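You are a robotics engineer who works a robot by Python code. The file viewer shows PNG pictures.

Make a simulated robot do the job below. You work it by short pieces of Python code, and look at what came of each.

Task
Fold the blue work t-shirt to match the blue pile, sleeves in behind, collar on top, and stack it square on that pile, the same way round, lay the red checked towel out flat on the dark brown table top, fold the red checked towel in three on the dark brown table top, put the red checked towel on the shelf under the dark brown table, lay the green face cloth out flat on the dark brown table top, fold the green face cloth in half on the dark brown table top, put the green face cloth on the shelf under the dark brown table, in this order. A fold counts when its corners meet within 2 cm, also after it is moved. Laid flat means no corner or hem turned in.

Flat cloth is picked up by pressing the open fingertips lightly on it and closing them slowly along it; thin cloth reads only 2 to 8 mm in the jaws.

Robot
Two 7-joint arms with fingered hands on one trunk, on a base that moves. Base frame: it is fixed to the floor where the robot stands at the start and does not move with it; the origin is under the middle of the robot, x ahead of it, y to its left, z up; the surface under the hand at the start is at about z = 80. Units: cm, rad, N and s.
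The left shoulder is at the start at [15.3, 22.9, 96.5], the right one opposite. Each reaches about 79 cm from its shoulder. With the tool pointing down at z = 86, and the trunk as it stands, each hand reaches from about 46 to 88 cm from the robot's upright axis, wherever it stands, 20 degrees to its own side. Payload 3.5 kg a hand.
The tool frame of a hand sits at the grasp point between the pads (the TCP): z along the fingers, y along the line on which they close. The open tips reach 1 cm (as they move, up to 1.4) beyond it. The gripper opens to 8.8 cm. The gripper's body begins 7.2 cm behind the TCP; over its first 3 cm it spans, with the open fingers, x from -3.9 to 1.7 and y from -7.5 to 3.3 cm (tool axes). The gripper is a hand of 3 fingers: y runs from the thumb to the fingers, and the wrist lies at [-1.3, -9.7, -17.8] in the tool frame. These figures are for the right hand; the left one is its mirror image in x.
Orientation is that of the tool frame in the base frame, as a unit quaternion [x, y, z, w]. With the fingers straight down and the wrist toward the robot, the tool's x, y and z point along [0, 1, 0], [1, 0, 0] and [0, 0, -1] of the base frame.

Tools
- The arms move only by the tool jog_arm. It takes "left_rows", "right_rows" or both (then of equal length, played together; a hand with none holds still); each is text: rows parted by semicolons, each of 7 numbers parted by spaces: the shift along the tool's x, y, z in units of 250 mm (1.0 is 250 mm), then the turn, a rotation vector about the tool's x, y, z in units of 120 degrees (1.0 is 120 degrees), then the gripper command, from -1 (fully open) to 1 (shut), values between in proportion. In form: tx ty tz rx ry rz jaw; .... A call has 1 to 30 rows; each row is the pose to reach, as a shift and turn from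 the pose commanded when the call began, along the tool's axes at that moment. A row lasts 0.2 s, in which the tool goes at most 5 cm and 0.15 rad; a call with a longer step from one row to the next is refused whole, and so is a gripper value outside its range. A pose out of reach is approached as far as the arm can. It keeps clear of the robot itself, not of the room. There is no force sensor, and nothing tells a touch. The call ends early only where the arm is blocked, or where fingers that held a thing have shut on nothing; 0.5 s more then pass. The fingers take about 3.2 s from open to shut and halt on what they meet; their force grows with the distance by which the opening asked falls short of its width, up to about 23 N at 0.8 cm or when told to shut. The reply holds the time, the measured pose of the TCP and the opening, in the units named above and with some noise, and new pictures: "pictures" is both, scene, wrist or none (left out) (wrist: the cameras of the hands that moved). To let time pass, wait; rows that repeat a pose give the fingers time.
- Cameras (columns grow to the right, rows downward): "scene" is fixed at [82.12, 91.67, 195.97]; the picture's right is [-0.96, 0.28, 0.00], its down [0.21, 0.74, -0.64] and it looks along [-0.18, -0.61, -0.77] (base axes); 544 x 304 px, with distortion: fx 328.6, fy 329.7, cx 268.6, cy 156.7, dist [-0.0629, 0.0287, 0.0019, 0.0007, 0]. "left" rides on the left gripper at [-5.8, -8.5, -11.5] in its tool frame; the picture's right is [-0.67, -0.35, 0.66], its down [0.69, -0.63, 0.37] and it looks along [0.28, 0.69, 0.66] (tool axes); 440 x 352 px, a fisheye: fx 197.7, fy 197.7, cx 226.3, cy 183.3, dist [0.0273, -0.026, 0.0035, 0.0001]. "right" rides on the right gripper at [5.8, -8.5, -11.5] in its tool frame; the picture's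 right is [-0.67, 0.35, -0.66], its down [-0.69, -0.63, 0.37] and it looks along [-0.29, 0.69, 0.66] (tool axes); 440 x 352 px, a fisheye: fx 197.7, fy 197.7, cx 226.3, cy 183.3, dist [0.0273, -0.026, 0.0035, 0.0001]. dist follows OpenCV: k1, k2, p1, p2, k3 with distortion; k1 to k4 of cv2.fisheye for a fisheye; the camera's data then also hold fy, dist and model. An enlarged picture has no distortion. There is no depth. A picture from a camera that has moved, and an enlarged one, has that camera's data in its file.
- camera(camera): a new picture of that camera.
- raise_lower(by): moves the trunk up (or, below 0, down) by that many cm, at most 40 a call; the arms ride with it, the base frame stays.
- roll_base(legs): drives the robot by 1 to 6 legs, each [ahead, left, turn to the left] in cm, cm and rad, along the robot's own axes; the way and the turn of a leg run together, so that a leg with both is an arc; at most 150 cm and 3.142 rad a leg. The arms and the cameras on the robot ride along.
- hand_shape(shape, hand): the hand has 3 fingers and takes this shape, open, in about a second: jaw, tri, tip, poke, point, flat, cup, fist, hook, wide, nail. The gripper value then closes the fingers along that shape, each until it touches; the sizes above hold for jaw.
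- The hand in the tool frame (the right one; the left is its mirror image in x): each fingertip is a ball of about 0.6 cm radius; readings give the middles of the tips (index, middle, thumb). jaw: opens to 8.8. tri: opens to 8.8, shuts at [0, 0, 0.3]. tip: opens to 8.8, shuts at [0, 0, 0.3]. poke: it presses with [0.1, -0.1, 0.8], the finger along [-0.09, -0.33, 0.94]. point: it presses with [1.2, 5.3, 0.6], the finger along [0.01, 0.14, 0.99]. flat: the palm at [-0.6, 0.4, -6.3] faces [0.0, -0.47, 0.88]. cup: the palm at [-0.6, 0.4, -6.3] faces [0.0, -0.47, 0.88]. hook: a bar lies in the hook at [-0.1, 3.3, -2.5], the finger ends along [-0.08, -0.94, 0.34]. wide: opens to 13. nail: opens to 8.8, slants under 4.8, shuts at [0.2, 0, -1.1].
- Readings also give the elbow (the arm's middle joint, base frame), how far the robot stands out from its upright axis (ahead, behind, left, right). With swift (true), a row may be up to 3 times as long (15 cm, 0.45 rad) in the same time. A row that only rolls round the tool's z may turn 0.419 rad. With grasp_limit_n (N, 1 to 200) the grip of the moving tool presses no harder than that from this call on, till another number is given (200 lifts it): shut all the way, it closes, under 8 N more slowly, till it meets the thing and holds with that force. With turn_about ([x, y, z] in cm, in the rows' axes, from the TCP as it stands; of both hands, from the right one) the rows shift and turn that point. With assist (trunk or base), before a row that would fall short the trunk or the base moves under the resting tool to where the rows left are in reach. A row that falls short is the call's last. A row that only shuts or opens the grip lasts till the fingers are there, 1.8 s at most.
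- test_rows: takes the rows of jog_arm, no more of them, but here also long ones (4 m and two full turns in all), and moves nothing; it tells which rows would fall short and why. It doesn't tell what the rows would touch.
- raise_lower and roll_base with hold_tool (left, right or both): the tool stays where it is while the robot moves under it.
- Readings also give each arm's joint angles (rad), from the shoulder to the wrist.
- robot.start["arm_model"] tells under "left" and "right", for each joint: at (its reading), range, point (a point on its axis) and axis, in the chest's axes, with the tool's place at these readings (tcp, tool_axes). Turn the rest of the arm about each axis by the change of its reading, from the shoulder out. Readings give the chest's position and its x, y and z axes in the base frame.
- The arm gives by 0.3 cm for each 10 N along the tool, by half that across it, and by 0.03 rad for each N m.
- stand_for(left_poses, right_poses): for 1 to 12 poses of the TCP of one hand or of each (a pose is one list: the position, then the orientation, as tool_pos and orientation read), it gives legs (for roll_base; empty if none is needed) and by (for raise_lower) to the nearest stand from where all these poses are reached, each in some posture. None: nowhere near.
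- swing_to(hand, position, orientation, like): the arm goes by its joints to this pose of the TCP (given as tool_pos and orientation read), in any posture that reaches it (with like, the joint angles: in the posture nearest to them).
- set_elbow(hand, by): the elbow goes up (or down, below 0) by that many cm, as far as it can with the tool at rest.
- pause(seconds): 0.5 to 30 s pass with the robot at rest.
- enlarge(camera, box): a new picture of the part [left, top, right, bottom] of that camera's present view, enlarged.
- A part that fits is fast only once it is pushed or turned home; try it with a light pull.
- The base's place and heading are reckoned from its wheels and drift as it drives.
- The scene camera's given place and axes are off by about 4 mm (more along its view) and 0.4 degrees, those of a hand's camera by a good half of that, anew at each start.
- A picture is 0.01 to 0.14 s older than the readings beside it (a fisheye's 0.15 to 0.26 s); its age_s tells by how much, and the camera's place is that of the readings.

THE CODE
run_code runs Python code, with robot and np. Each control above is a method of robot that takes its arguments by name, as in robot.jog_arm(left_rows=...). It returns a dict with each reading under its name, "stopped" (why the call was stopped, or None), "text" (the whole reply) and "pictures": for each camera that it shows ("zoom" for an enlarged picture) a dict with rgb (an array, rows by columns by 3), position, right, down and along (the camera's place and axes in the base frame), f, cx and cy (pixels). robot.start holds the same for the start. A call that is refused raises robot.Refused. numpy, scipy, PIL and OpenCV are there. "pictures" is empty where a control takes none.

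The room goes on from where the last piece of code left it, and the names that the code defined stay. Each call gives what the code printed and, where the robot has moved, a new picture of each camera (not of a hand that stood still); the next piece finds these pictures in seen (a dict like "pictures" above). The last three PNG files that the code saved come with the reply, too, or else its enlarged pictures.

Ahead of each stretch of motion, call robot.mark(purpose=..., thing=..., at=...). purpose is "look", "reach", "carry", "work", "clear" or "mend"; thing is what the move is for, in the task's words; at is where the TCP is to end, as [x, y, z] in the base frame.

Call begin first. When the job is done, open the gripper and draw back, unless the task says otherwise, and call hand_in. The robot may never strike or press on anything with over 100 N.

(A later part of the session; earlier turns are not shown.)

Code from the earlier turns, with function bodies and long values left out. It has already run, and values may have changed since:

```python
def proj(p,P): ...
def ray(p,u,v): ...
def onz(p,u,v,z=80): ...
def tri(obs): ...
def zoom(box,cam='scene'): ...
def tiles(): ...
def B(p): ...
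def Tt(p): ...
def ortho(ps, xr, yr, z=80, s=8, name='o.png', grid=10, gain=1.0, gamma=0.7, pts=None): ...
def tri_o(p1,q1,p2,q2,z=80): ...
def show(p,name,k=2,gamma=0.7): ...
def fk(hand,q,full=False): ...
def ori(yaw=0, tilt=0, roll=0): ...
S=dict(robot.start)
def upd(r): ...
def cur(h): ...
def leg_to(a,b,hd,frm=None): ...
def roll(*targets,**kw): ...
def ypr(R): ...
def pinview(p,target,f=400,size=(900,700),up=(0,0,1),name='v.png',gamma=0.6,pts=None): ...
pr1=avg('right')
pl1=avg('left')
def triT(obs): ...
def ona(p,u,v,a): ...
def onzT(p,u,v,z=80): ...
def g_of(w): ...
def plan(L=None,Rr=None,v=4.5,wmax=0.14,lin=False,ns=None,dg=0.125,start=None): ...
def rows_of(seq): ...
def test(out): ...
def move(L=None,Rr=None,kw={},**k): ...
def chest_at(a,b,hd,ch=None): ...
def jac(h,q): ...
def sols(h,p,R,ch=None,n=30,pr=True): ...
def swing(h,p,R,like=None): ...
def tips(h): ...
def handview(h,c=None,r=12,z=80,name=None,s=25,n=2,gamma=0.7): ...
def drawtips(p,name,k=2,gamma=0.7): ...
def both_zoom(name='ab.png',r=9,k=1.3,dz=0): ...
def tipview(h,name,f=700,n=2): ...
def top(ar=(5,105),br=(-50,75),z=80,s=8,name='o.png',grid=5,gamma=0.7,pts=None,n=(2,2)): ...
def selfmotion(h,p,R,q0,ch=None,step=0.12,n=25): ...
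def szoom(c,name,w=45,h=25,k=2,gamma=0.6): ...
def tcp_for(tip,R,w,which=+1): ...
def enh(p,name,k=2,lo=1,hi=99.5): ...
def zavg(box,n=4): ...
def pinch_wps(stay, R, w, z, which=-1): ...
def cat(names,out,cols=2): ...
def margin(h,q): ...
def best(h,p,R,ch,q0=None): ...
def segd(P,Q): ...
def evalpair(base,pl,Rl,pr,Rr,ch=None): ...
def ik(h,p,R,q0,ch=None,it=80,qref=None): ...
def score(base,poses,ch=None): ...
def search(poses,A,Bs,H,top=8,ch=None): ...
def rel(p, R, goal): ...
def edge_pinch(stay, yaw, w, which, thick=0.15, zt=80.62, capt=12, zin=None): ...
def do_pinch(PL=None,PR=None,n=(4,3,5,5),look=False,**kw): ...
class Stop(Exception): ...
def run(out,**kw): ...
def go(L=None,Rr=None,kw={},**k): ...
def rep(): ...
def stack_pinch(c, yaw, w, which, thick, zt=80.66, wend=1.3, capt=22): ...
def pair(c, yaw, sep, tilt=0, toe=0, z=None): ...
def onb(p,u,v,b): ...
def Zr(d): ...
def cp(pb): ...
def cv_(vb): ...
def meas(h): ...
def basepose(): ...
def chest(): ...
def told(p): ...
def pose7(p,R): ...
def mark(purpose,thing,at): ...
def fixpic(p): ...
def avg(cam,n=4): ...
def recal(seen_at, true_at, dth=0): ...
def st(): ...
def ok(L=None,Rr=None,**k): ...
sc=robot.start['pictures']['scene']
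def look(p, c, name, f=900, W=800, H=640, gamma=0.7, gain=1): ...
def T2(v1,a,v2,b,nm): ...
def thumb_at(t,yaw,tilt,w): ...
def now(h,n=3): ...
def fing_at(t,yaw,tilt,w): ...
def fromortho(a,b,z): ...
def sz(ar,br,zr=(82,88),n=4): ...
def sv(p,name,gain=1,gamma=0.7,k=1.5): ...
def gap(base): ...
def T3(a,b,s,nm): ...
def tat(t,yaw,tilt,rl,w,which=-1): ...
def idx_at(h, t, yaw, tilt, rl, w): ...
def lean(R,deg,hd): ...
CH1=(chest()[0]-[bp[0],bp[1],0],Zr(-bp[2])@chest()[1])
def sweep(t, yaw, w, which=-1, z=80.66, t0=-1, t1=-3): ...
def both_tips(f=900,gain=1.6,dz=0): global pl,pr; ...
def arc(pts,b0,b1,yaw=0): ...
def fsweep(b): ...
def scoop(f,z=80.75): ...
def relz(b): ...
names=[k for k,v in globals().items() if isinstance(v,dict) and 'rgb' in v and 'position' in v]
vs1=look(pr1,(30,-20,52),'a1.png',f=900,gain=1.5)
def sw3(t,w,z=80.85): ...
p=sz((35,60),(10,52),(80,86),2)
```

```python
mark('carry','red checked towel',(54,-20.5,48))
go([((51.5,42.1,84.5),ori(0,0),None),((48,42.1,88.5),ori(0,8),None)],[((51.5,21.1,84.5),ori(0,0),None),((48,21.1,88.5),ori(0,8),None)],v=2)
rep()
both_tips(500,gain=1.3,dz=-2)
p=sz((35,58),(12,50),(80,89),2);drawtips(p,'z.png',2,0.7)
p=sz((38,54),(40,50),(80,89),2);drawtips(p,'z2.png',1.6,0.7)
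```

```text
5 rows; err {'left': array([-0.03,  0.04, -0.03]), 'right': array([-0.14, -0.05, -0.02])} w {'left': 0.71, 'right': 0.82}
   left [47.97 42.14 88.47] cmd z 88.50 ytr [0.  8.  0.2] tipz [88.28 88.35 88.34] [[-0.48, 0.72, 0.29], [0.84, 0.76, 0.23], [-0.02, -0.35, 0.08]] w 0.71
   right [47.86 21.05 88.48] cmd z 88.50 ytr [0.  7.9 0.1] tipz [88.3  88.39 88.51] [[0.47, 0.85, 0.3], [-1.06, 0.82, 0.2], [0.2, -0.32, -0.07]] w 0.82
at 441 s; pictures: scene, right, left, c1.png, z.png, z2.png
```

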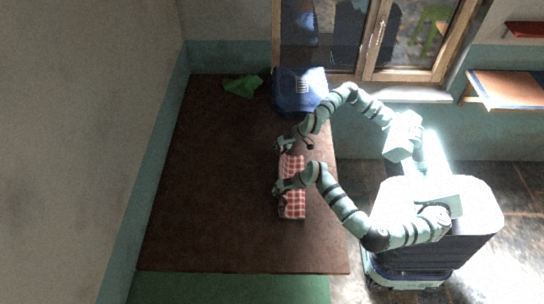

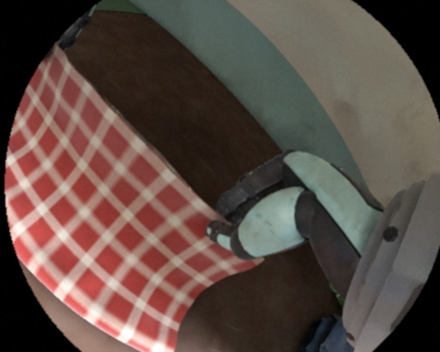

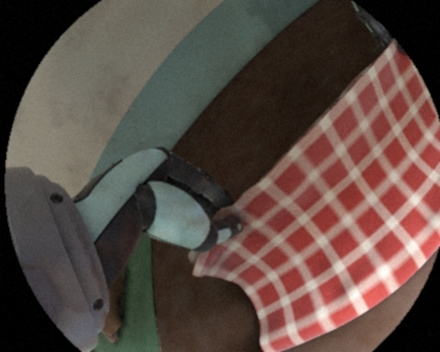

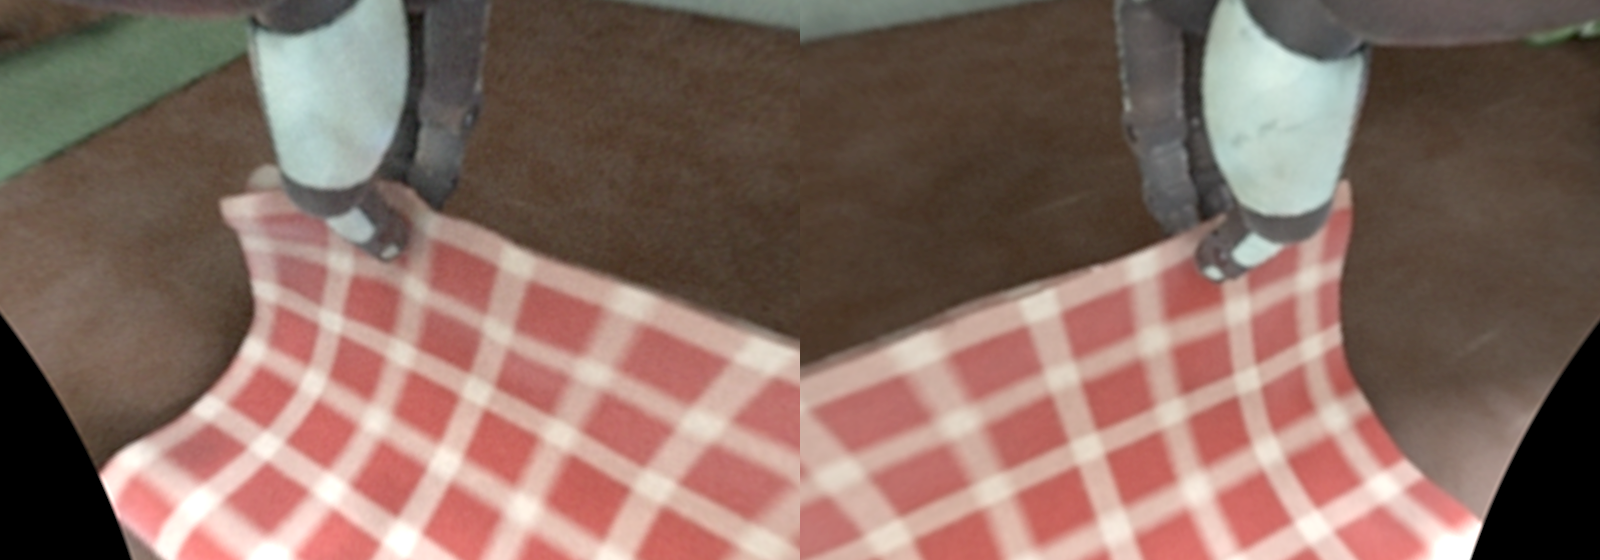

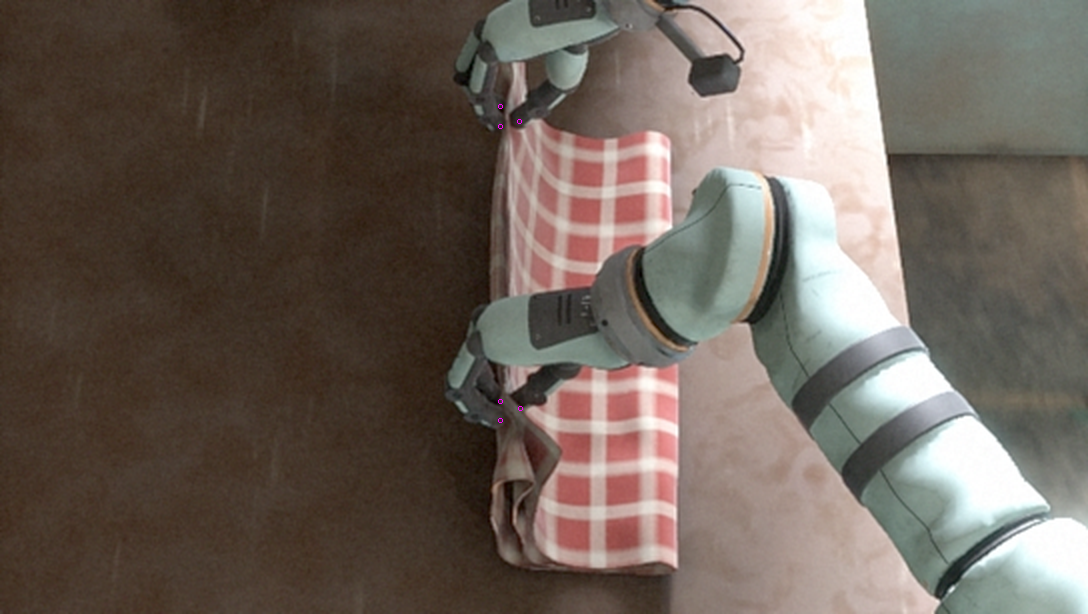

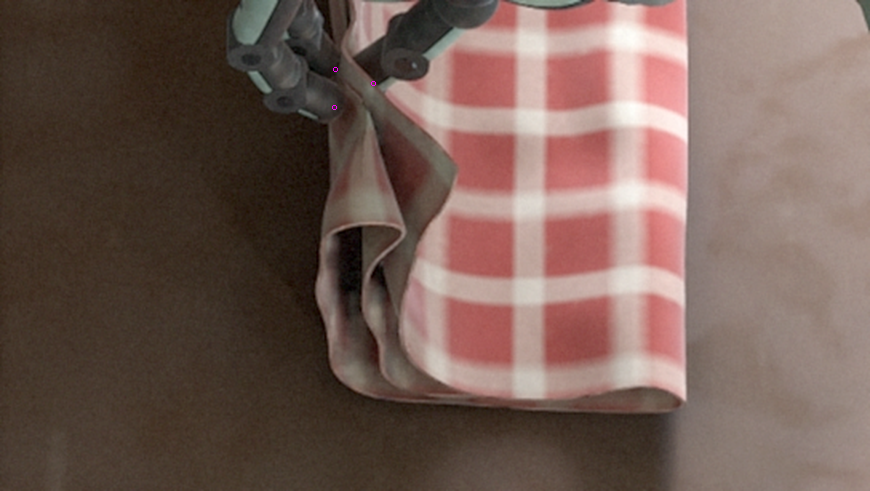

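```python
def boxd(P,lo,hi): return np.linalg.norm(np.maximum(np.maximum(np.array(lo)-P,P-np.array(hi)),0),axis=-1)
OBS=dict(table=([23.2,-45.6,77],[101,70,80]),shelf=([23.8,-42.3,44.5],[70,0.7,46.5]),postL=([27,-1,46],[31,0.7,77]),postR=([27,-42.3,46],[31,-40.5,77]),wall=([-200,-100,0],[200,-48.5,60]),sill=([-60,-100,57],[54,-45,61]),win=([-200,-100,0],[200,-55,200]))
def armclear(P,p):
    seg=np.vstack([np.linspace(P[i],P[j],10) for i,j in((1,3),(3,5),(5,6))])
    return {k:round(float(boxd(seg,*v).min()),1) for k,v in OBS.items()}
def scan(base,h,p,R,ch=None):
    c=chest_at(*base,ch=CH1 if ch is None else ch);q,e,P=best(h,p,R,c)
    print(h,base,'best e%.1f'%e,q.round(1),P[3].round(0),armclear(P,p))
    for q,el in selfmotion(h,p,R,q,c,step=0.3,n=9):
        P=ik(h,p,R,q,c)[3];cl=armclear(P,p)
        print('   ',q.round(1),'m%.2f'%margin(h,q).min(),'elb',el.round(0),'wr',P[6].round(0),{k:v for k,v in cl.items() if v<14})
for h,b in(('left',-10.2),('right',-31.2)):
    scan((-23,-13,-3),h,np.array([53,b,49.5]),ori(0,25))
```

```text
left (-23, -13, -3) best e0.0 [ 1.5  0.5 -1.4  1.2  0.3 -1.2  2.1] [23. 13. 74.] {'table': 3.0, 'shelf': 12.4, 'postL': 0.1, 'postR': 32.1, 'wall': 39.6, 'sill': 36.1, 'win': 46.1}
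    [ 2.1  0.3 -2.6  1.2  0.7 -1.   2.9] m0.00 elb [26.  2. 86.] wr [42. -9. 59.] {'table': 0.0, 'shelf': 12.4, 'postL': 1.1}
    [ 2.   0.3 -2.5  1.2  0.7 -1.   2.8] m0.09 elb [26.  3. 85.] wr [42. -9. 59.] {'table': 0.0, 'shelf': 12.4, 'postL': 0.4}
    [ 2.   0.4 -2.3  1.2  0.6 -1.1  2.7] m0.30 elb [26.  6. 84.] wr [42. -9. 59.] {'table': 0.0, 'shelf': 12.4, 'postL': 0.0}
    [ 1.9  0.5 -2.1  1.2  0.5 -1.1  2.5] m0.47 elb [26.  9. 82.] wr [42. -9. 59.] {'table': 0.0, 'shelf': 12.4, 'postL': 0.1}
    [ 1.7  0.5 -1.8  1.2  0.5 -1.1  2.4] m0.61 elb [25. 11. 79.] wr [42. -9. 59.] {'table': 0.0, 'shelf': 12.4, 'postL': 0.6}
    [ 1.6  0.5 -1.6  1.2  0.4 -1.2  2.2] m0.76 elb [24. 12. 77.] wr [42. -9. 59.] {'table': 0.3, 'shelf': 12.4, 'postL': 0.2}
    [ 1.4  0.5 -1.2  1.2  0.2 -1.1  1.9] m0.91 elb [21. 13. 71.] wr [42. -9. 59.] {'table': 5.9, 'shelf': 12.4, 'postL': 0.2}
    [ 1.3  0.5 -1.   1.2  0.1 -1.1  1.8] m0.86 elb [19. 13. 69.] wr [42. -9. 59.] {'table': 8.6, 'shelf': 12.4, 'postL': 0.0}
    [ 1.2  0.4 -0.8  1.2 -0.  -1.1  1.6] m0.78 elb [17. 12. 67.] wr [42. -9. 59.] {'table': 11.2, 'shelf': 12.4, 'postL': 0.0}
    [ 1.1  0.3 -0.6  1.2 -0.1 -1.   1.4] m0.69 elb [16. 10. 65.] wr [42. -9. 59.] {'table': 13.1, 'shelf': 12.4, 'postL': 0.0}
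    [ 1.1  0.2 -0.4  1.2 -0.2 -1.   1.3] m0.59 elb [14.  8. 64.] wr [42. -9. 59.] {'shelf': 12.4, 'postL': 0.6}
    [ 1.   0.1 -0.3  1.2 -0.3 -0.9  1.1] m0.48 elb [12.  6. 63.] wr [42. -9. 59.] {'shelf': 12.4, 'postL': 1.8}
    [ 1.  -0.  -0.1  1.2 -0.4 -0.8  0.9] m0.37 elb [11.  3. 63.] wr [42. -9. 59.] {'shelf': 12.4, 'postL': 3.1}
    [ 1.  -0.1  0.1  1.2 -0.5 -0.7  0.8] m0.25 elb [10.  1. 63.] wr [42. -9. 59.] {'shelf': 12.4, 'postL': 4.4}
    [ 1.  -0.3  0.3  1.2 -0.5 -0.6  0.6] m0.15 elb [ 9. -2. 64.] wr [42. -9. 59.] {'shelf': 12.4, 'postL': 5.5}
right (-23, -13, -3) best e0.0 [ 1.4  0.7 -1.2  1.3  0.1 -0.9  1.8] [ 17. -50.  73.] {'table': 6.7, 'shelf': 12.4, 'postL': 32.0, 'postR': 0.4, 'wall': 10.3, 'sill': 7.5, 'win': 5.4}
    [ 2.   0.5 -2.6  1.2  0.3 -0.9  3. ] m0.00 elb [ 24. -39.  87.] wr [ 42. -32.  59.] {'table': 0.0, 'shelf': 12.4, 'postR': 3.8, 'sill': 12.3}
    [ 2.   0.5 -2.5  1.2  0.3 -0.9  2.9] m0.10 elb [ 24. -41.  86.] wr [ 42. -32.  59.] {'table': 0.0, 'shelf': 12.4, 'postR': 2.7, 'sill': 12.1}
    [ 1.9  0.6 -2.3  1.3  0.3 -0.9  2.7] m0.28 elb [ 23. -43.  85.] wr [ 42. -32.  59.] {'table': 0.0, 'shelf': 12.4, 'postR': 0.7, 'sill': 11.6, 'win': 11.5}
    [ 1.8  0.7 -2.1  1.3  0.2 -0.9  2.5] m0.46 elb [ 22. -46.  83.] wr [ 42. -32.  59.] {'table': 0.0, 'shelf': 12.4, 'postR': 0.0, 'sill': 10.9, 'win': 9.2}
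    [ 1.7  0.7 -1.8  1.3  0.2 -0.9  2.4] m0.64 elb [ 21. -48.  81.] wr [ 42. -32.  59.] {'table': 0.3, 'shelf': 12.4, 'postR': 0.0, 'wall': 13.5, 'sill': 10.2, 'win': 7.5}
    [ 1.6  0.8 -1.6  1.3  0.2 -0.9  2.2] m0.81 elb [ 20. -49.  78.] wr [ 42. -32.  59.] {'table': 2.1, 'shelf': 12.4, 'postR': 0.0, 'wall': 12.5, 'sill': 9.3, 'win': 6.2}
    [ 1.5  0.8 -1.4  1.3  0.1 -0.9  2. ] m0.99 elb [ 18. -49.  76.] wr [ 42. -32.  59.] {'table': 4.4, 'shelf': 12.4, 'postR': 0.5, 'wall': 11.5, 'sill': 8.5, 'win': 5.5}
    [ 1.3  0.7 -1.   1.3  0.1 -0.8  1.7] m1.08 elb [ 15. -49.  71.] wr [ 42. -32.  59.] {'table': 8.9, 'shelf': 12.4, 'postR': 0.6, 'wall': 9.1, 'sill': 6.5, 'win': 5.8}
    [ 1.2  0.6 -0.8  1.3  0.1 -0.8  1.5] m1.01 elb [ 14. -48.  68.] wr [ 42. -32.  59.] {'table': 11.1, 'shelf': 12.4, 'postR': 1.2, 'wall': 7.9, 'sill': 5.5, 'win': 6.8}
    [ 1.1  0.5 -0.6  1.2  0.  -0.8  1.3] m0.92 elb [ 12. -47.  66.] wr [ 42. -32.  59.] {'table': 12.7, 'shelf': 12.4, 'postR': 2.1, 'wall': 6.5, 'sill': 4.5, 'win': 8.4}
    [ 1.   0.4 -0.4  1.2  0.  -0.8  1.1] m0.82 elb [ 11. -44.  64.] wr [ 42. -32.  59.] {'table': 13.9, 'shelf': 12.4, 'postR': 3.3, 'wall': 6.0, 'sill': 3.5, 'win': 10.5}
    [ 1.   0.3 -0.3  1.2  0.  -0.7  0.9] m0.71 elb [ 10. -42.  63.] wr [ 42. -32.  59.] {'shelf': 12.4, 'postR': 4.5, 'wall': 7.2, 'sill': 3.7, 'win': 13.0}
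    [ 1.   0.2 -0.1  1.2 -0.  -0.7  0.6] m0.59 elb [  9. -39.  62.] wr [ 42. -32.  59.] {'shelf': 12.4, 'postR': 5.7, 'wall': 9.6, 'sill': 6.0}
    [ 1.   0.1  0.1  1.2 -0.  -0.7  0.4] m0.48 elb [  8. -36.  62.] wr [ 42. -32.  59.] {'shelf': 12.4, 'postR': 6.8, 'wall': 12.4, 'sill': 8.8}
    [ 1.  -0.   0.2  1.2  0.  -0.7  0.2] m0.37 elb [  8. -33.  62.] wr [ 42. -32.  59.] {'shelf': 12.4, 'postR': 7.8, 'sill': 11.7}
    [ 1.  -0.1  0.4  1.2  0.  -0.6 -0. ] m0.26 elb [  8. -31.  63.] wr [ 42. -32.  59.] {'shelf': 12.4, 'postR': 8.5, 'sill': 12.5}
at 441 s; pictures: none, as the robot has not moved
```

```python
OBS['shelf']=([23.8,-42.3,44.5],[70,0.7,46.5])
for h,b in(('left',-10.2),('right',-31.2)):
    scan((-33,-14,-5),h,np.array([42,b,49.5]),ori(0,30))
```

```text
left (-33, -14, -5) best e0.0 [ 1.5  0.6 -1.4  1.3  0.2 -1.3  2.2] [13. 14. 73.] {'table': 10.1, 'shelf': 11.4, 'postL': 5.7, 'postR': 31.6, 'wall': 39.6, 'sill': 36.1, 'win': 46.1}
    [ 2.   0.4 -2.5  1.3  0.6 -1.2  3. ] m0.00 elb [17.  2. 85.] wr [30. -9. 58.] {'table': 3.6, 'shelf': 11.4, 'postL': 6.4}
    [ 2.   0.4 -2.5  1.3  0.6 -1.2  3. ] m0.02 elb [17.  3. 85.] wr [30. -9. 58.] {'table': 3.6, 'shelf': 11.4, 'postL': 6.2}
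    [ 1.9  0.5 -2.3  1.3  0.5 -1.3  2.8] m0.17 elb [17.  6. 83.] wr [30. -9. 58.] {'table': 3.8, 'shelf': 11.4, 'postL': 5.6}
    [ 1.8  0.6 -2.   1.3  0.4 -1.3  2.7] m0.32 elb [17.  9. 81.] wr [30. -9. 58.] {'table': 4.8, 'shelf': 11.4, 'postL': 5.4}
    [ 1.7  0.6 -1.8  1.3  0.3 -1.3  2.5] m0.47 elb [16. 11. 79.] wr [30. -9. 58.] {'table': 6.0, 'shelf': 11.4, 'postL': 5.4}
    [ 1.6  0.6 -1.6  1.3  0.3 -1.3  2.4] m0.62 elb [14. 13. 76.] wr [30. -9. 58.] {'table': 7.8, 'shelf': 11.4, 'postL': 5.5}
    [ 1.3  0.6 -1.2  1.3  0.1 -1.2  2.1] m0.93 elb [11. 14. 71.] wr [30. -9. 58.] {'table': 12.3, 'shelf': 11.4, 'postL': 6.0}
    [ 1.2  0.6 -1.   1.3 -0.  -1.2  1.9] m0.95 elb [ 9. 14. 68.] wr [30. -9. 58.] {'shelf': 11.4, 'postL': 6.4}
    [ 1.1  0.5 -0.9  1.3 -0.1 -1.1  1.8] m0.88 elb [ 7. 13. 66.] wr [30. -9. 58.] {'shelf': 11.4, 'postL': 7.0}
    [ 1.1  0.4 -0.7  1.3 -0.2 -1.   1.6] m0.79 elb [ 5. 11. 64.] wr [30. -9. 58.] {'shelf': 11.4, 'postL': 7.2}
    [ 1.   0.3 -0.5  1.3 -0.3 -1.   1.4] m0.69 elb [ 3.  9. 62.] wr [30. -9. 58.] {'shelf': 11.4, 'postL': 7.5}
    [ 0.9  0.2 -0.3  1.3 -0.4 -0.9  1.2] m0.57 elb [ 1.  7. 61.] wr [30. -9. 58.] {'shelf': 11.4, 'postL': 7.9}
    [ 0.9  0.1 -0.2  1.3 -0.5 -0.8  1.1] m0.45 elb [-1.  4. 61.] wr [30. -9. 58.] {'shelf': 11.4, 'postL': 7.9}
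    [ 0.9 -0.1 -0.   1.3 -0.5 -0.7  0.9] m0.33 elb [-2.  2. 61.] wr [30. -9. 58.] {'shelf': 11.4, 'postL': 7.9}
    [ 0.9 -0.2  0.2  1.3 -0.6 -0.6  0.7] m0.22 elb [-3. -1. 61.] wr [30. -9. 58.] {'shelf': 11.4, 'postL': 7.9}
right (-33, -14, -5) best e0.0 [ 1.4  0.7 -1.3  1.3 -0.  -0.9  2. ] [  6. -50.  73.] {'table': 13.0, 'shelf': 11.4, 'postL': 31.5, 'postR': 7.4, 'wall': 9.5, 'sill': 6.7, 'win': 4.7}
    [ 2.   0.5 -2.5  1.2  0.3 -1.   3. ] m0.00 elb [ 13. -41.  85.] wr [ 30. -32.  58.] {'table': 5.7, 'shelf': 11.4, 'postR': 7.8, 'sill': 11.6}
    [ 1.9  0.5 -2.3  1.2  0.3 -1.   2.9] m0.12 elb [ 13. -43.  84.] wr [ 30. -32.  58.] {'table': 6.2, 'shelf': 11.4, 'postR': 7.5, 'sill': 11.1, 'win': 12.1}
    [ 1.8  0.6 -2.1  1.3  0.2 -1.   2.7] m0.29 elb [ 12. -45.  82.] wr [ 30. -32.  58.] {'table': 7.2, 'shelf': 11.4, 'postR': 7.2, 'wall': 13.9, 'sill': 10.4, 'win': 9.5}
    [ 1.7  0.7 -1.9  1.3  0.1 -1.   2.5] m0.46 elb [ 11. -48.  80.] wr [ 30. -32.  58.] {'table': 8.4, 'shelf': 11.4, 'postR': 7.1, 'wall': 12.9, 'sill': 9.5, 'win': 7.5}
    [ 1.6  0.7 -1.7  1.3  0.1 -1.   2.4] m0.63 elb [ 10. -49.  78.] wr [ 30. -32.  58.] {'table': 9.9, 'shelf': 11.4, 'postR': 7.1, 'wall': 11.8, 'sill': 8.6, 'win': 6.0}
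    [ 1.5  0.7 -1.5  1.3  0.  -1.   2.2] m0.80 elb [  8. -50.  76.] wr [ 30. -32.  58.] {'table': 11.4, 'shelf': 11.4, 'postR': 7.3, 'wall': 10.7, 'sill': 7.6, 'win': 5.0}
    [ 1.3  0.6 -1.1  1.3 -0.1 -0.9  1.9] m1.04 elb [  5. -50.  71.] wr [ 30. -32.  58.] {'shelf': 11.4, 'postR': 7.6, 'wall': 8.3, 'sill': 5.6, 'win': 4.9}
    [ 1.2  0.6 -0.9  1.3 -0.1 -0.8  1.7] m0.98 elb [  3. -49.  68.] wr [ 30. -32.  58.] {'shelf': 11.4, 'postR': 7.8, 'wall': 7.1, 'sill': 4.7, 'win': 5.8}
    [ 1.1  0.5 -0.7  1.2 -0.2 -0.8  1.5] m0.90 elb [  1. -48.  66.] wr [ 30. -32.  58.] {'shelf': 11.4, 'postR': 8.0, 'wall': 5.9, 'sill': 3.8, 'win': 7.2}
    [ 1.   0.4 -0.6  1.2 -0.2 -0.7  1.3] m0.81 elb [ -0. -46.  64.] wr [ 30. -32.  58.] {'shelf': 11.4, 'postR': 8.0, 'wall': 5.0, 'sill': 2.8, 'win': 9.1}
    [ 1.   0.3 -0.4  1.2 -0.2 -0.7  1.1] m0.70 elb [ -2. -44.  63.] wr [ 30. -32.  58.] {'shelf': 11.4, 'postR': 8.0, 'wall': 5.6, 'sill': 2.3, 'win': 11.4}
    [ 1.   0.2 -0.2  1.2 -0.2 -0.6  0.8] m0.60 elb [ -3. -41.  62.] wr [ 30. -32.  58.] {'shelf': 11.4, 'postR': 8.0, 'wall': 7.6, 'sill': 4.0, 'win': 13.9}
    [ 0.9  0.1 -0.1  1.2 -0.2 -0.6  0.6] m0.49 elb [ -3. -38.  61.] wr [ 30. -32.  58.] {'shelf': 11.4, 'postR': 8.0, 'wall': 10.2, 'sill': 6.6}
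    [ 0.9 -0.   0.1  1.2 -0.1 -0.5  0.4] m0.39 elb [ -4. -36.  61.] wr [ 30. -32.  58.] {'shelf': 11.4, 'postR': 8.0, 'wall': 12.8, 'sill': 9.2}
    [ 1.  -0.1  0.2  1.2 -0.1 -0.5  0.2] m0.29 elb [ -4. -33.  62.] wr [ 30. -32.  58.] {'shelf': 11.4, 'postR': 8.0, 'sill': 11.6}
at 441 s; pictures: none, as the robot has not moved
```

```python
def scan2(base,h,p,R):
    c=chest_at(*base,ch=CH1);q,e,P=best(h,p,R,c)
    print(h,base,'e%.1f'%e,q.round(1),'m%.2f'%margin(h,q).min(),'elb',P[3].round(0),'wr',P[5].round(0),P[6].round(0),{k:v for k,v in armclear(P,p).items() if v<16})
for base in [(-36,0,-18),(-36,-4,-14),(-38,-5,-12),(-33,5,-24)]:
    for h,b in(('left',-11),('right',-32)):
        scan2(base,h,np.array([40,b,49.5]),ori(0,28))
for base in [(-22,-4,-14),(-24,-8,-8),(-20,0,-20)]:
    scan2(base,'right',np.array([55,-21.5,47.8]),ori(0,35));scan2(base,'right',np.array([55,-21.5,47.8]),ori(-10,35))
```

```text
left (-36, 0, -18) e0.0 [ 1.5  0.6 -1.5  1.2  0.4 -1.4  2.3] m0.67 elb [15. 14. 74.] wr [ 23. -10.  61.] [ 28. -10.  58.] {'table': 8.3, 'shelf': 11.8, 'postL': 6.6}
right (-36, 0, -18) e0.0 [ 1.4  0.4 -0.8  0.8  0.  -0.3  1.1] m0.72 elb [ -4. -37.  71.] wr [ 23. -33.  61.] [ 28. -33.  58.] {'table': 15.4, 'shelf': 11.8, 'postR': 7.2, 'wall': 14.3, 'sill': 10.7}
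left (-36, -4, -14) e0.0 [ 1.5  0.6 -1.5  1.2  0.3 -1.4  2.3] m0.71 elb [14. 14. 74.] wr [ 23. -10.  61.] [ 28. -10.  58.] {'table': 9.3, 'shelf': 11.8, 'postL': 6.9}
right (-36, -4, -14) e0.0 [ 1.4  0.5 -1.   1.  -0.1 -0.5  1.5] m0.92 elb [ -2. -42.  71.] wr [ 23. -33.  61.] [ 28. -33.  58.] {'table': 15.1, 'shelf': 11.8, 'postR': 7.2, 'wall': 11.9, 'sill': 8.6, 'win': 12.7}
left (-38, -5, -12) e0.0 [ 1.5  0.5 -1.5  1.1  0.3 -1.3  2.2] m0.76 elb [12. 13. 74.] wr [ 23. -10.  61.] [ 28. -10.  58.] {'table': 10.6, 'shelf': 11.8, 'postL': 7.5}
right (-38, -5, -12) e0.0 [ 1.4  0.5 -1.   0.9 -0.1 -0.5  1.5] m0.83 elb [ -2. -42.  72.] wr [ 23. -33.  61.] [ 28. -33.  58.] {'table': 15.1, 'shelf': 11.8, 'postR': 7.2, 'wall': 12.5, 'sill': 9.1, 'win': 13.5}
left (-33, 5, -24) e0.0 [ 1.5  0.6 -1.4  1.3  0.5 -1.6  2.4] m0.56 elb [19. 16. 74.] wr [ 23. -10.  61.] [ 28. -10.  58.] {'table': 5.0, 'shelf': 11.8, 'postL': 5.1}
right (-33, 5, -24) e0.0 [ 1.4  0.4 -0.8  0.7  0.3 -0.2  0.8] m0.66 elb [ -4. -34.  71.] wr [ 23. -33.  61.] [ 28. -33.  58.] {'table': 15.3, 'shelf': 11.8, 'postR': 7.2, 'wall': 15.2, 'sill': 11.7}
right (-22, -4, -14) e0.0 [ 1.6  0.3 -1.7  0.7 -0.2 -0.7  2.4] m0.62 elb [ 16. -34.  73.] wr [ 37. -23.  57.] [ 42. -23.  55.] {'table': 7.2, 'shelf': 8.6, 'postR': 11.2}
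right (-22, -4, -14) e0.0 [ 1.6  0.2 -1.8  0.6  0.  -0.9  2.4] m0.57 elb [ 16. -31.  74.] wr [ 37. -20.  57.] [ 42. -21.  55.] {'table': 6.9, 'shelf': 8.6, 'postR': 13.8}
right (-24, -8, -8) e0.0 [ 1.6  0.3 -1.7  0.7 -0.2 -0.8  2.4] m0.62 elb [ 17. -35.  74.] wr [ 37. -23.  57.] [ 42. -23.  55.] {'table': 6.6, 'shelf': 8.6, 'postR': 9.9, 'sill': 15.5}
right (-24, -8, -8) e0.0 [ 1.6  0.2 -1.7  0.6  0.1 -0.9  2.4] m0.57 elb [ 17. -32.  74.] wr [ 37. -20.  57.] [ 42. -21.  55.] {'table': 6.4, 'shelf': 8.6, 'postR': 12.7}
right (-20, 0, -20) e0.0 [ 1.6  0.2 -1.7  0.6 -0.3 -0.6  2.4] m0.58 elb [ 15. -32.  73.] wr [ 37. -23.  57.] [ 42. -23.  55.] {'table': 7.9, 'shelf': 8.6, 'postR': 12.8}
right (-20, 0, -20) e0.0 [ 1.6  0.1 -1.8  0.6 -0.  -0.8  2.4] m0.52 elb [ 15. -29.  74.] wr [ 37. -20.  57.] [ 42. -21.  55.] {'table': 7.5, 'shelf': 8.6, 'postR': 15.4}
at 441 s; pictures: none, as the robot has not moved
```

```python
p=zavg([400,20,544,200],2);sv(p,'z.png',1,0.8,2);pD=p
for z in (45,60,75,85): print(z,[onzT(sc,u,v,z).round(0) for u,v in((465,68),(490,108),(543,104))])
print(onb(sc,465,68,-48.5).round(0))
```

```text
45 [array([ -99., -107.,   45.]), array([-100.,  -60.,   45.]), array([-140.,  -66.,   45.])]
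60 [array([-84., -85.,  60.]), array([-85., -43.,  60.]), array([-121.,  -48.,   60.])]
75 [array([-69., -63.,  75.]), array([-70., -26.,  75.]), array([-102.,  -30.,   75.])]
85 [array([-59., -49.,  85.]), array([-60., -15.,  85.]), array([-90., -19.,  85.])]
[-59. -49.  85.]
at 441 s; pictures: z.png
```

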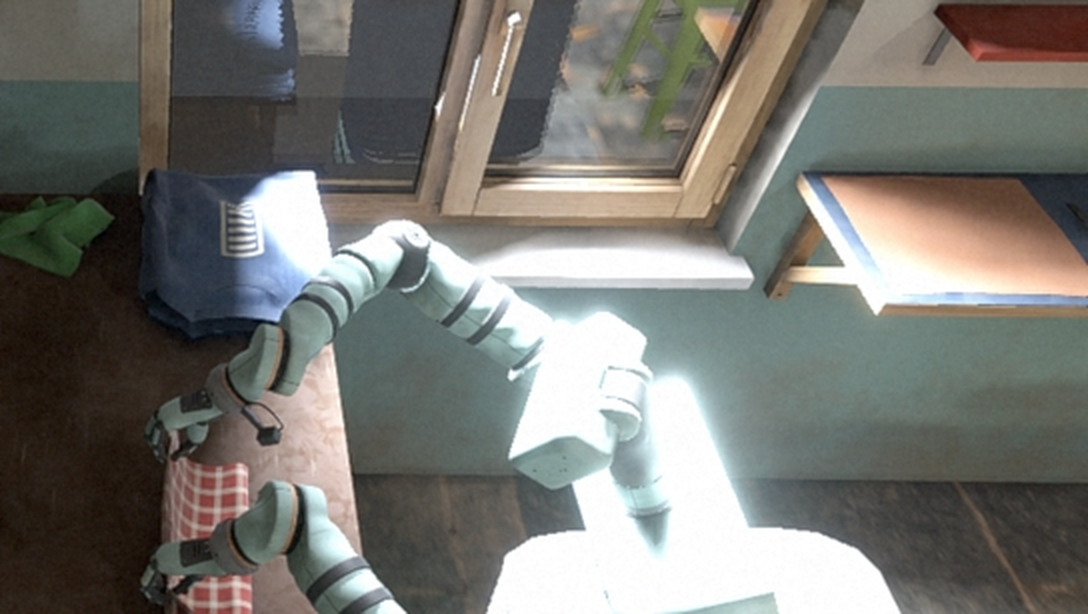

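```python
go([((43,42.1,95),ori(0,8),None),((41.5,42.1,104),ori(0,10),None)],[((43,21.1,95),ori(0,8),None),((41.5,21.1,104),ori(0,10),None)],v=3)
roll((-56,-1,-13))
rep()
for h in('left','right'): print(h,Tt(cp(S[h+'_elbow'])).round(1))
both_tips(400,gain=1.1,dz=-6)
p=sz((-5,25),(-35,5),(85,105),1);drawtips(p,'z.png',2,0.9)
```

```text
6 rows; err {'left': array([-0.01,  0.01, -0.06]), 'right': array([ 0.01,  0.01, -0.03])} w {'left': 0.65, 'right': 0.82}
roll [[-26.73, -36.22, -0.233]] stopped None base [-56.5  -0.9 -12.9]
   left [ 11.26  -6.   104.03] cmd z 0.00 ytr [-13.1  10.    0.2] tipz [103.87 103.94 103.85] [[-0.48, 0.72, 0.29], [0.84, 0.76, 0.23], [-0.07, -0.41, 0.11]] w 0.65
   right [  6.48 -26.47 104.02] cmd z 0.00 ytr [-13.3   9.9   0.1] tipz [103.87 103.96 104.03] [[0.47, 0.85, 0.3], [-1.06, 0.82, 0.2], [0.2, -0.32, -0.07]] w 0.82
left [-10.2  23.1 108.9]
right [-25.9 -43.  109.1]
at 447 s; pictures: scene, right, left, c1.png, z.png
```

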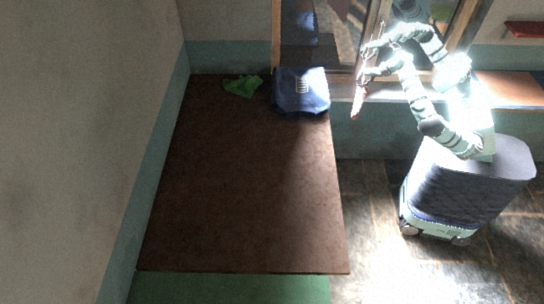

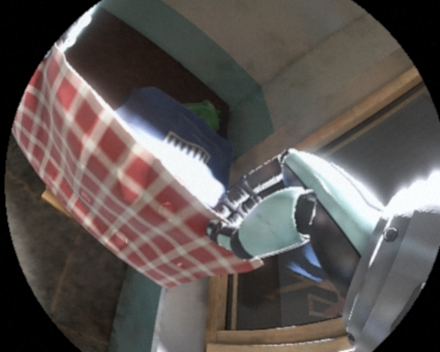

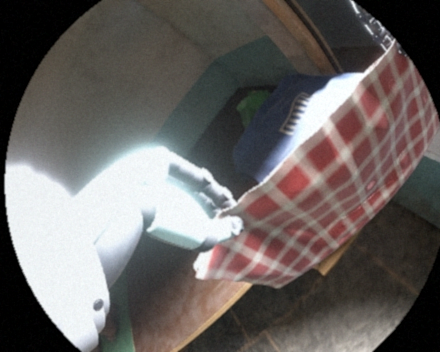

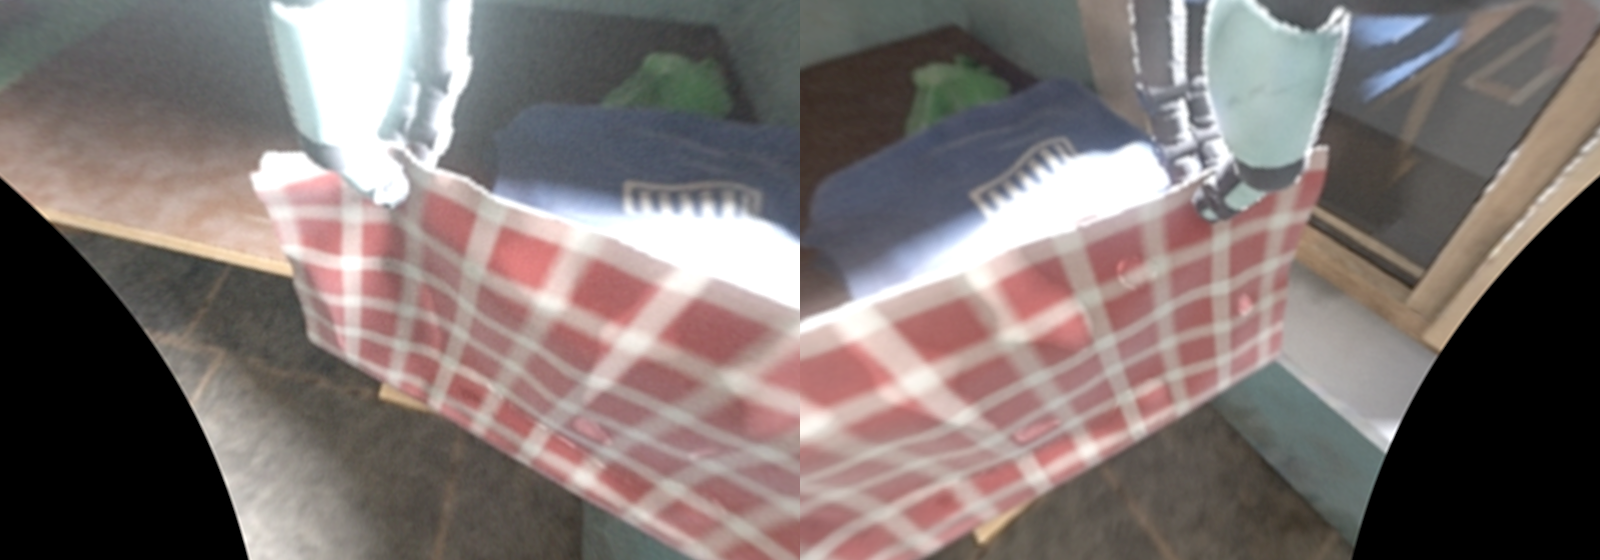

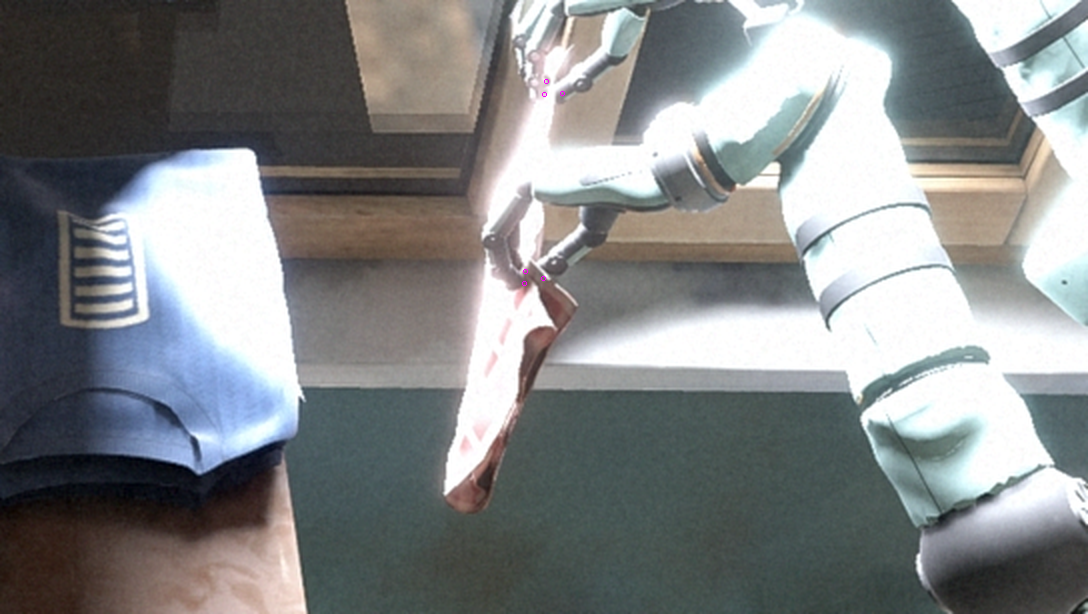

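```python
L=[((12,-7,80),ori(-7,16),None),((14,-7.8,64),ori(-2,22),None),((17,-8,56),ori(0,25),None)]
R_=[((9.5,-27.85,80),ori(-7,16),None),((13.3,-28.8,64),ori(-2,22),None),((17,-29,56),ori(0,25),None)]
go(L,R_,v=4)
rep()
for h in('left','right'): print(h,Tt(cp(S[h+'_elbow'])).round(1),S[h+'_joint angles'])
pl=avg('left',2);pr=avg('right',2);plS,prS=pl,pr
vl=look(pl,(40,-8,50),'a1.png',f=330,gain=1.5);vr=look(pr,(40,-30,50),'a2.png',f=330,gain=1.5);cat(['a1.png','a2.png'],'c1.png')
```

```text
13 rows; err {'left': array([ 0.13, -0.01, -0.06]), 'right': array([ 0.27, -0.02, -0.02])} w {'left': 0.65, 'right': 0.82}
   left [17.13 -8.01 55.94] cmd z 56.00 ytr [ 0.1 24.9  0.1] tipz [55.98 55.95 55.64] [[-0.48, 0.72, 0.29], [0.93, 0.7, 0.32], [-0.02, -0.35, 0.17]] w 0.65
   right [ 17.27 -29.02  55.98] cmd z 56.00 ytr [ 0.1 25.1 -0.2] tipz [56.07 56.06 55.91] [[0.47, 0.85, 0.3], [-0.99, 0.82, 0.3], [0.2, -0.32, -0.07]] w 0.82
left [-3.7 16.8 84.7] [1.874, 0.675, -1.834, 1.51, 0.744, -1.51, 2.532]
right [-20.4 -45.   81.6] [1.676, 0.838, -1.553, 1.37, 0.264, -0.754, 1.897]
at 451 s; pictures: scene, right, left, c1.png
```

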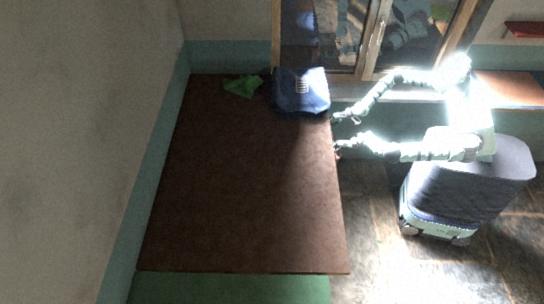

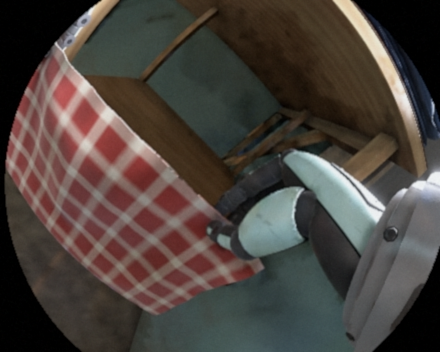

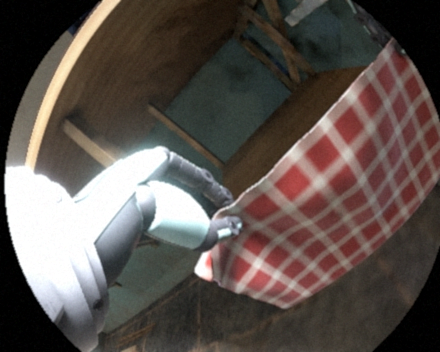

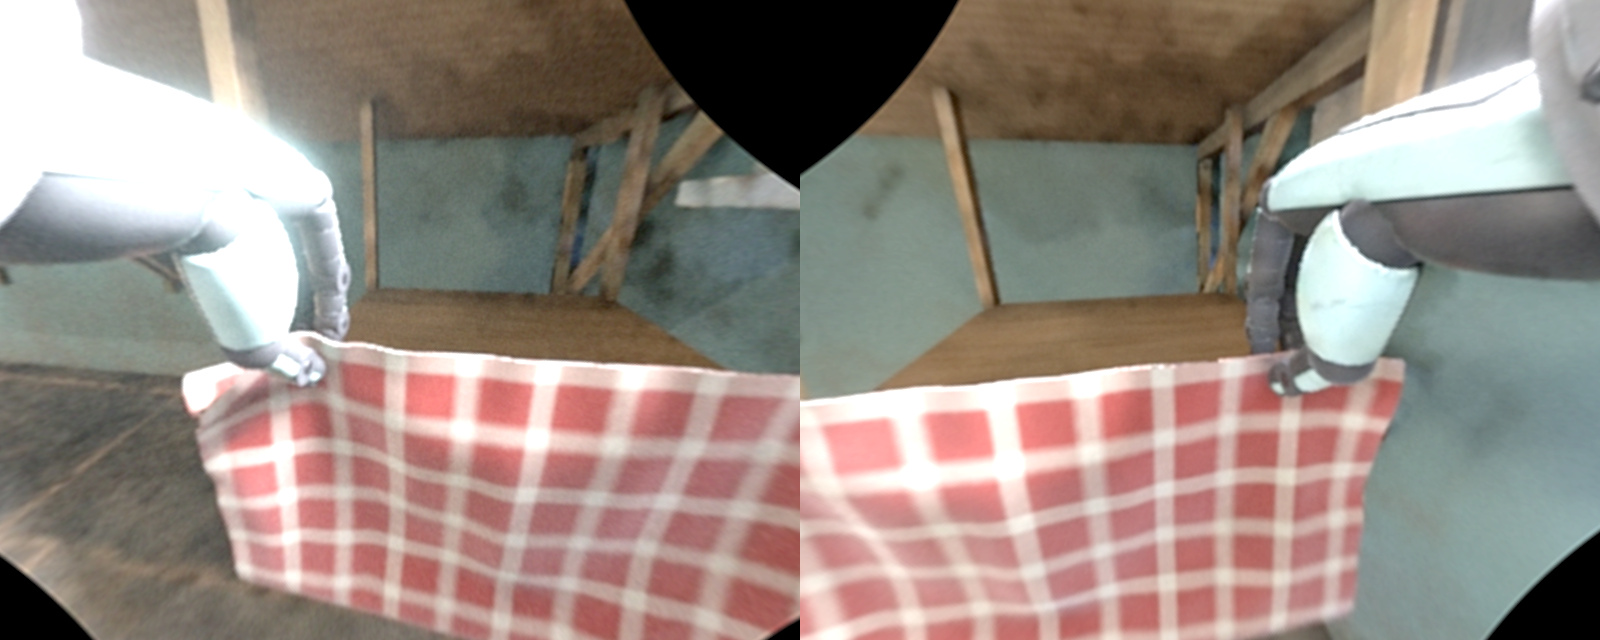

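```python
T3((372,290),(990,305),None,'rear-left foot');T3((610,300),(1230,293),None,'rear-right foot');T3((366,100),(940,88),None,'rear-left top');T3((650,90),(1233,107),None,'rear-right top')
print('tops on z77',onzT(vl,366,100,77).round(1),onzT(vr,140,88,77).round(1),onzT(vl,650,90,77).round(1),onzT(vr,433,107,77).round(1))
print('front tops',onzT(pl,65,124,77).round(1),onzT(pr,383,136,77).round(1))
print('right edge',[onb(vl,u,v,-42.3).round(1) for u,v in((620,300),(725,368))]);print('left edge',[onb(vr,u-800,v,0.7).round(1) for u,v in((980,308),(878,388))])
print(Tt(pl['position']).round(1),Tt(pr['position']).round(1))
# with the first picture from above
T=[(vs1,(160,462)),(vs1,(678,368))]
for z in (45,46.5,48): print(z,[onzT(v,*uv,z).round(1) for v,uv in T],[onzT(vl,725,368,z).round(1),onzT(vr,78,388,z).round(1)])
```

```text
rear-left foot (array([62.7,  1. , 47.1]), [0.27, 0.27]) 
rear-right foot (array([ 64.2, -40.5,  46.7]), [0.27, 0.27]) 
rear-left top (array([61.2,  0.7, 77.2]), [0.16, 0.16]) 
rear-right top (array([ 67.5, -41. ,  78.3]), [0.12, 0.12]) 
tops on z77 [59.8  0.4 77. ] [61.2  0.7 77. ] [ 61.6 -38.5  77. ] [ 62.6 -39.6  77. ]
front tops [26.1  0.4 77. ] [ 28.8 -40.1  77. ]
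right edge [array([ 64.8, -42.3,  46.9]), array([ 40.5, -42.3,  46.5])]
left edge [array([58.3,  0.7, 47.7]), array([36.1,  0.7, 46.8])]
[  4.6 -13.8  62.8] [  4.7 -23.2  62.6]
45 [array([25. ,  0.6, 45. ]), array([ 24.7, -43. ,  45. ])] [array([ 43.8, -44.9,  45. ]), array([39.7,  3.4, 45. ])]
46.5 [array([24.3,  0.3, 46.5]), array([ 24.1, -42.3,  46.5])] [array([ 40.5, -42.3,  46.5]), array([36.7,  1.1, 46.5])]
48 [array([23.6,  0. , 48. ]), array([ 23.4, -41.6,  48. ])] [array([ 37.2, -39.7,  48. ]), array([33.7, -1.1, 48. ])]
at 451 s; pictures: none, as the robot has not moved
```

```python
import inspect
rep()
print(OBS)
```

```text
   left [17.13 -8.01 55.94] cmd z 56.00 ytr [ 0.1 24.9  0.1] tipz [55.98 55.95 55.64] [[-0.48, 0.72, 0.29], [0.93, 0.7, 0.32], [-0.02, -0.35, 0.17]] w 0.65
   right [ 17.27 -29.02  55.98] cmd z 56.00 ytr [ 0.1 25.1 -0.2] tipz [56.07 56.06 55.91] [[0.47, 0.85, 0.3], [-0.99, 0.82, 0.3], [0.2, -0.32, -0.07]] w 0.82
{'table': ([23.2, -45.6, 77], [101, 70, 80]), 'shelf': ([23.8, -42.3, 44.5], [70, 0.7, 46.5]), 'postL': ([27, -1, 46], [31, 0.7, 77]), 'postR': ([27, -42.3, 46], [31, -40.5, 77]), 'wall': ([-200, -100, 0], [200, -48.5, 60]), 'sill': ([-60, -100, 57], [54, -45, 61]), 'win': ([-200, -100, 0], [200, -55, 200])}
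at 451 s; pictures: none, as the robot has not moved
```

```python
print(basepose())
for h in ['left','right']:
    print(h, np.round(Tt(cp(S[h+'_elbow'])),1), S.get(h+'_joints'))
print([k for k in S.keys()])
vl=avg('left',2); vr=avg('right',2); ps=avg('scene',2)
sv(vl,'l.png',gain=1.4); sv(vr,'r.png',gain=1.4); sv(ps,'s.png',k=2)
```

```text
[-56.5039297   -0.92514559 -12.94311229]
left [-3.7 16.8 84.7] None
right [-20.4 -45.   81.6] None
['stopped', 'text', 't', 'left_tool_pos', 'left_orientation', 'left_gripper_width', 'left_shape', 'left_fingertips', 'left_joint angles', 'left_elbow', 'right_tool_pos', 'right_orientation', 'right_gripper_width', 'right_shape', 'right_fingertips', 'right_joint angles', 'right_elbow', 'trunk travel left (down, up)', 'robot x, y, heading', 'stands out', 'chest position', 'chest axes', 'pictures', 'arm_model', "left joints allow a turn about the tool's z of", "right joints allow a turn about the tool's z of", 'stopped in row 4 (right hand)', 'stopped in row 3 (right hand)', 'taken', 'stopped in leg 1']
at 451 s; pictures: l.png, r.png, s.png
```

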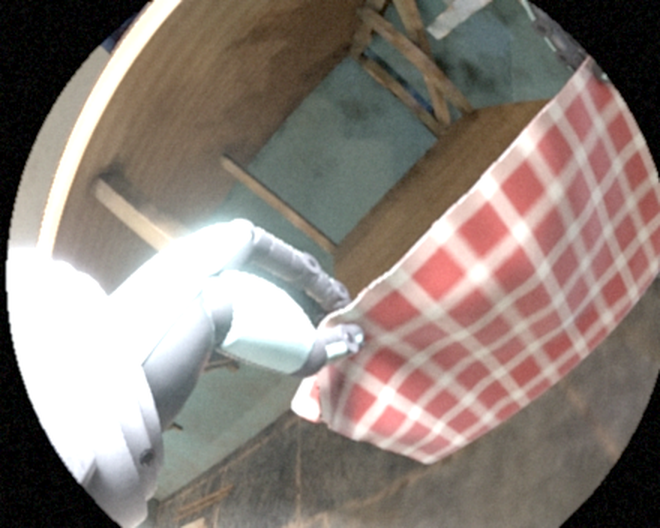

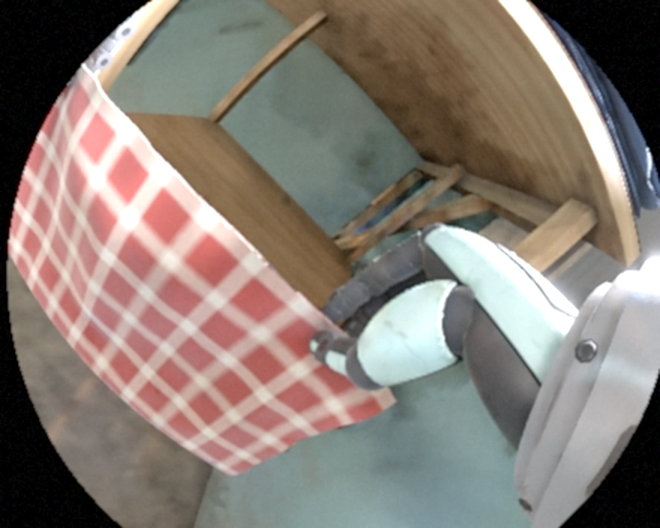

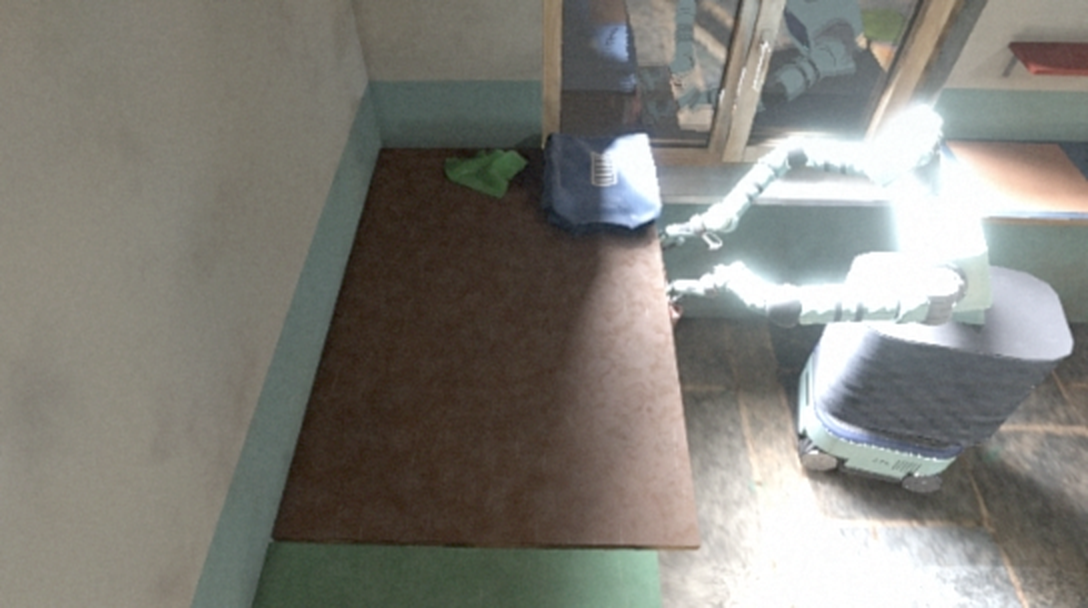

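```python
import dis
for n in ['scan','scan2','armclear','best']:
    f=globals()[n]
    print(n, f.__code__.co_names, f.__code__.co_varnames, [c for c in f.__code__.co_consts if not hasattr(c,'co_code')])
print(scan2((-37,-4.5,-13),'left',(40,-10.3,48.5),ori(0,25)))
print(scan2((-37,-4.5,-13),'right',(40,-31.3,48.5),ori(0,25)))
print(S['left_joint angles'],S['right_joint angles'],S['chest position'],S['trunk travel left (down, up)'])
```

```text
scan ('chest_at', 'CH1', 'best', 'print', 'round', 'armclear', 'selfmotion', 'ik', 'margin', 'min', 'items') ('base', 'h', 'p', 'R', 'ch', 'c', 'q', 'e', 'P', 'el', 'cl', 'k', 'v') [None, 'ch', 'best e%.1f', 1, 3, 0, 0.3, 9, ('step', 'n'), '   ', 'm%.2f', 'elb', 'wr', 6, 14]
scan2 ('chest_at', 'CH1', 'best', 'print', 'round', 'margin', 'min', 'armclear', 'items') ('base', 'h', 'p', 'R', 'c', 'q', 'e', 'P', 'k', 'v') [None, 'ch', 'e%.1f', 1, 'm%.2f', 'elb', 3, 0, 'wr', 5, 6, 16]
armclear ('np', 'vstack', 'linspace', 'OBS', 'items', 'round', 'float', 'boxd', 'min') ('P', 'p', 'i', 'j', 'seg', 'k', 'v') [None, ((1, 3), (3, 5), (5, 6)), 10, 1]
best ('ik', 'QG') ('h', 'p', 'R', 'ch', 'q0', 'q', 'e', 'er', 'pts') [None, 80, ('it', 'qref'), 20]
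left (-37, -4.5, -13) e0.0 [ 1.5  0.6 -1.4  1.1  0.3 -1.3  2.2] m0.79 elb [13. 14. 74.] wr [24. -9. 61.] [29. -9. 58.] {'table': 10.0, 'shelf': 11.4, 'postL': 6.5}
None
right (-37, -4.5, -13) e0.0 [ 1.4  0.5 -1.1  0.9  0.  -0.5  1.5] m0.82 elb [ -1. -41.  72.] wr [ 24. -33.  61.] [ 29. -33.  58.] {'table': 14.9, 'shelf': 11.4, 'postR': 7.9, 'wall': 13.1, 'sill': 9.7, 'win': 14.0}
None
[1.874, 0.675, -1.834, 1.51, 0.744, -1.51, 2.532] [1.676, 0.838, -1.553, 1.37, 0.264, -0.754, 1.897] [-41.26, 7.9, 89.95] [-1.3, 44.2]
at 451 s; pictures: none, as the robot has not moved
```

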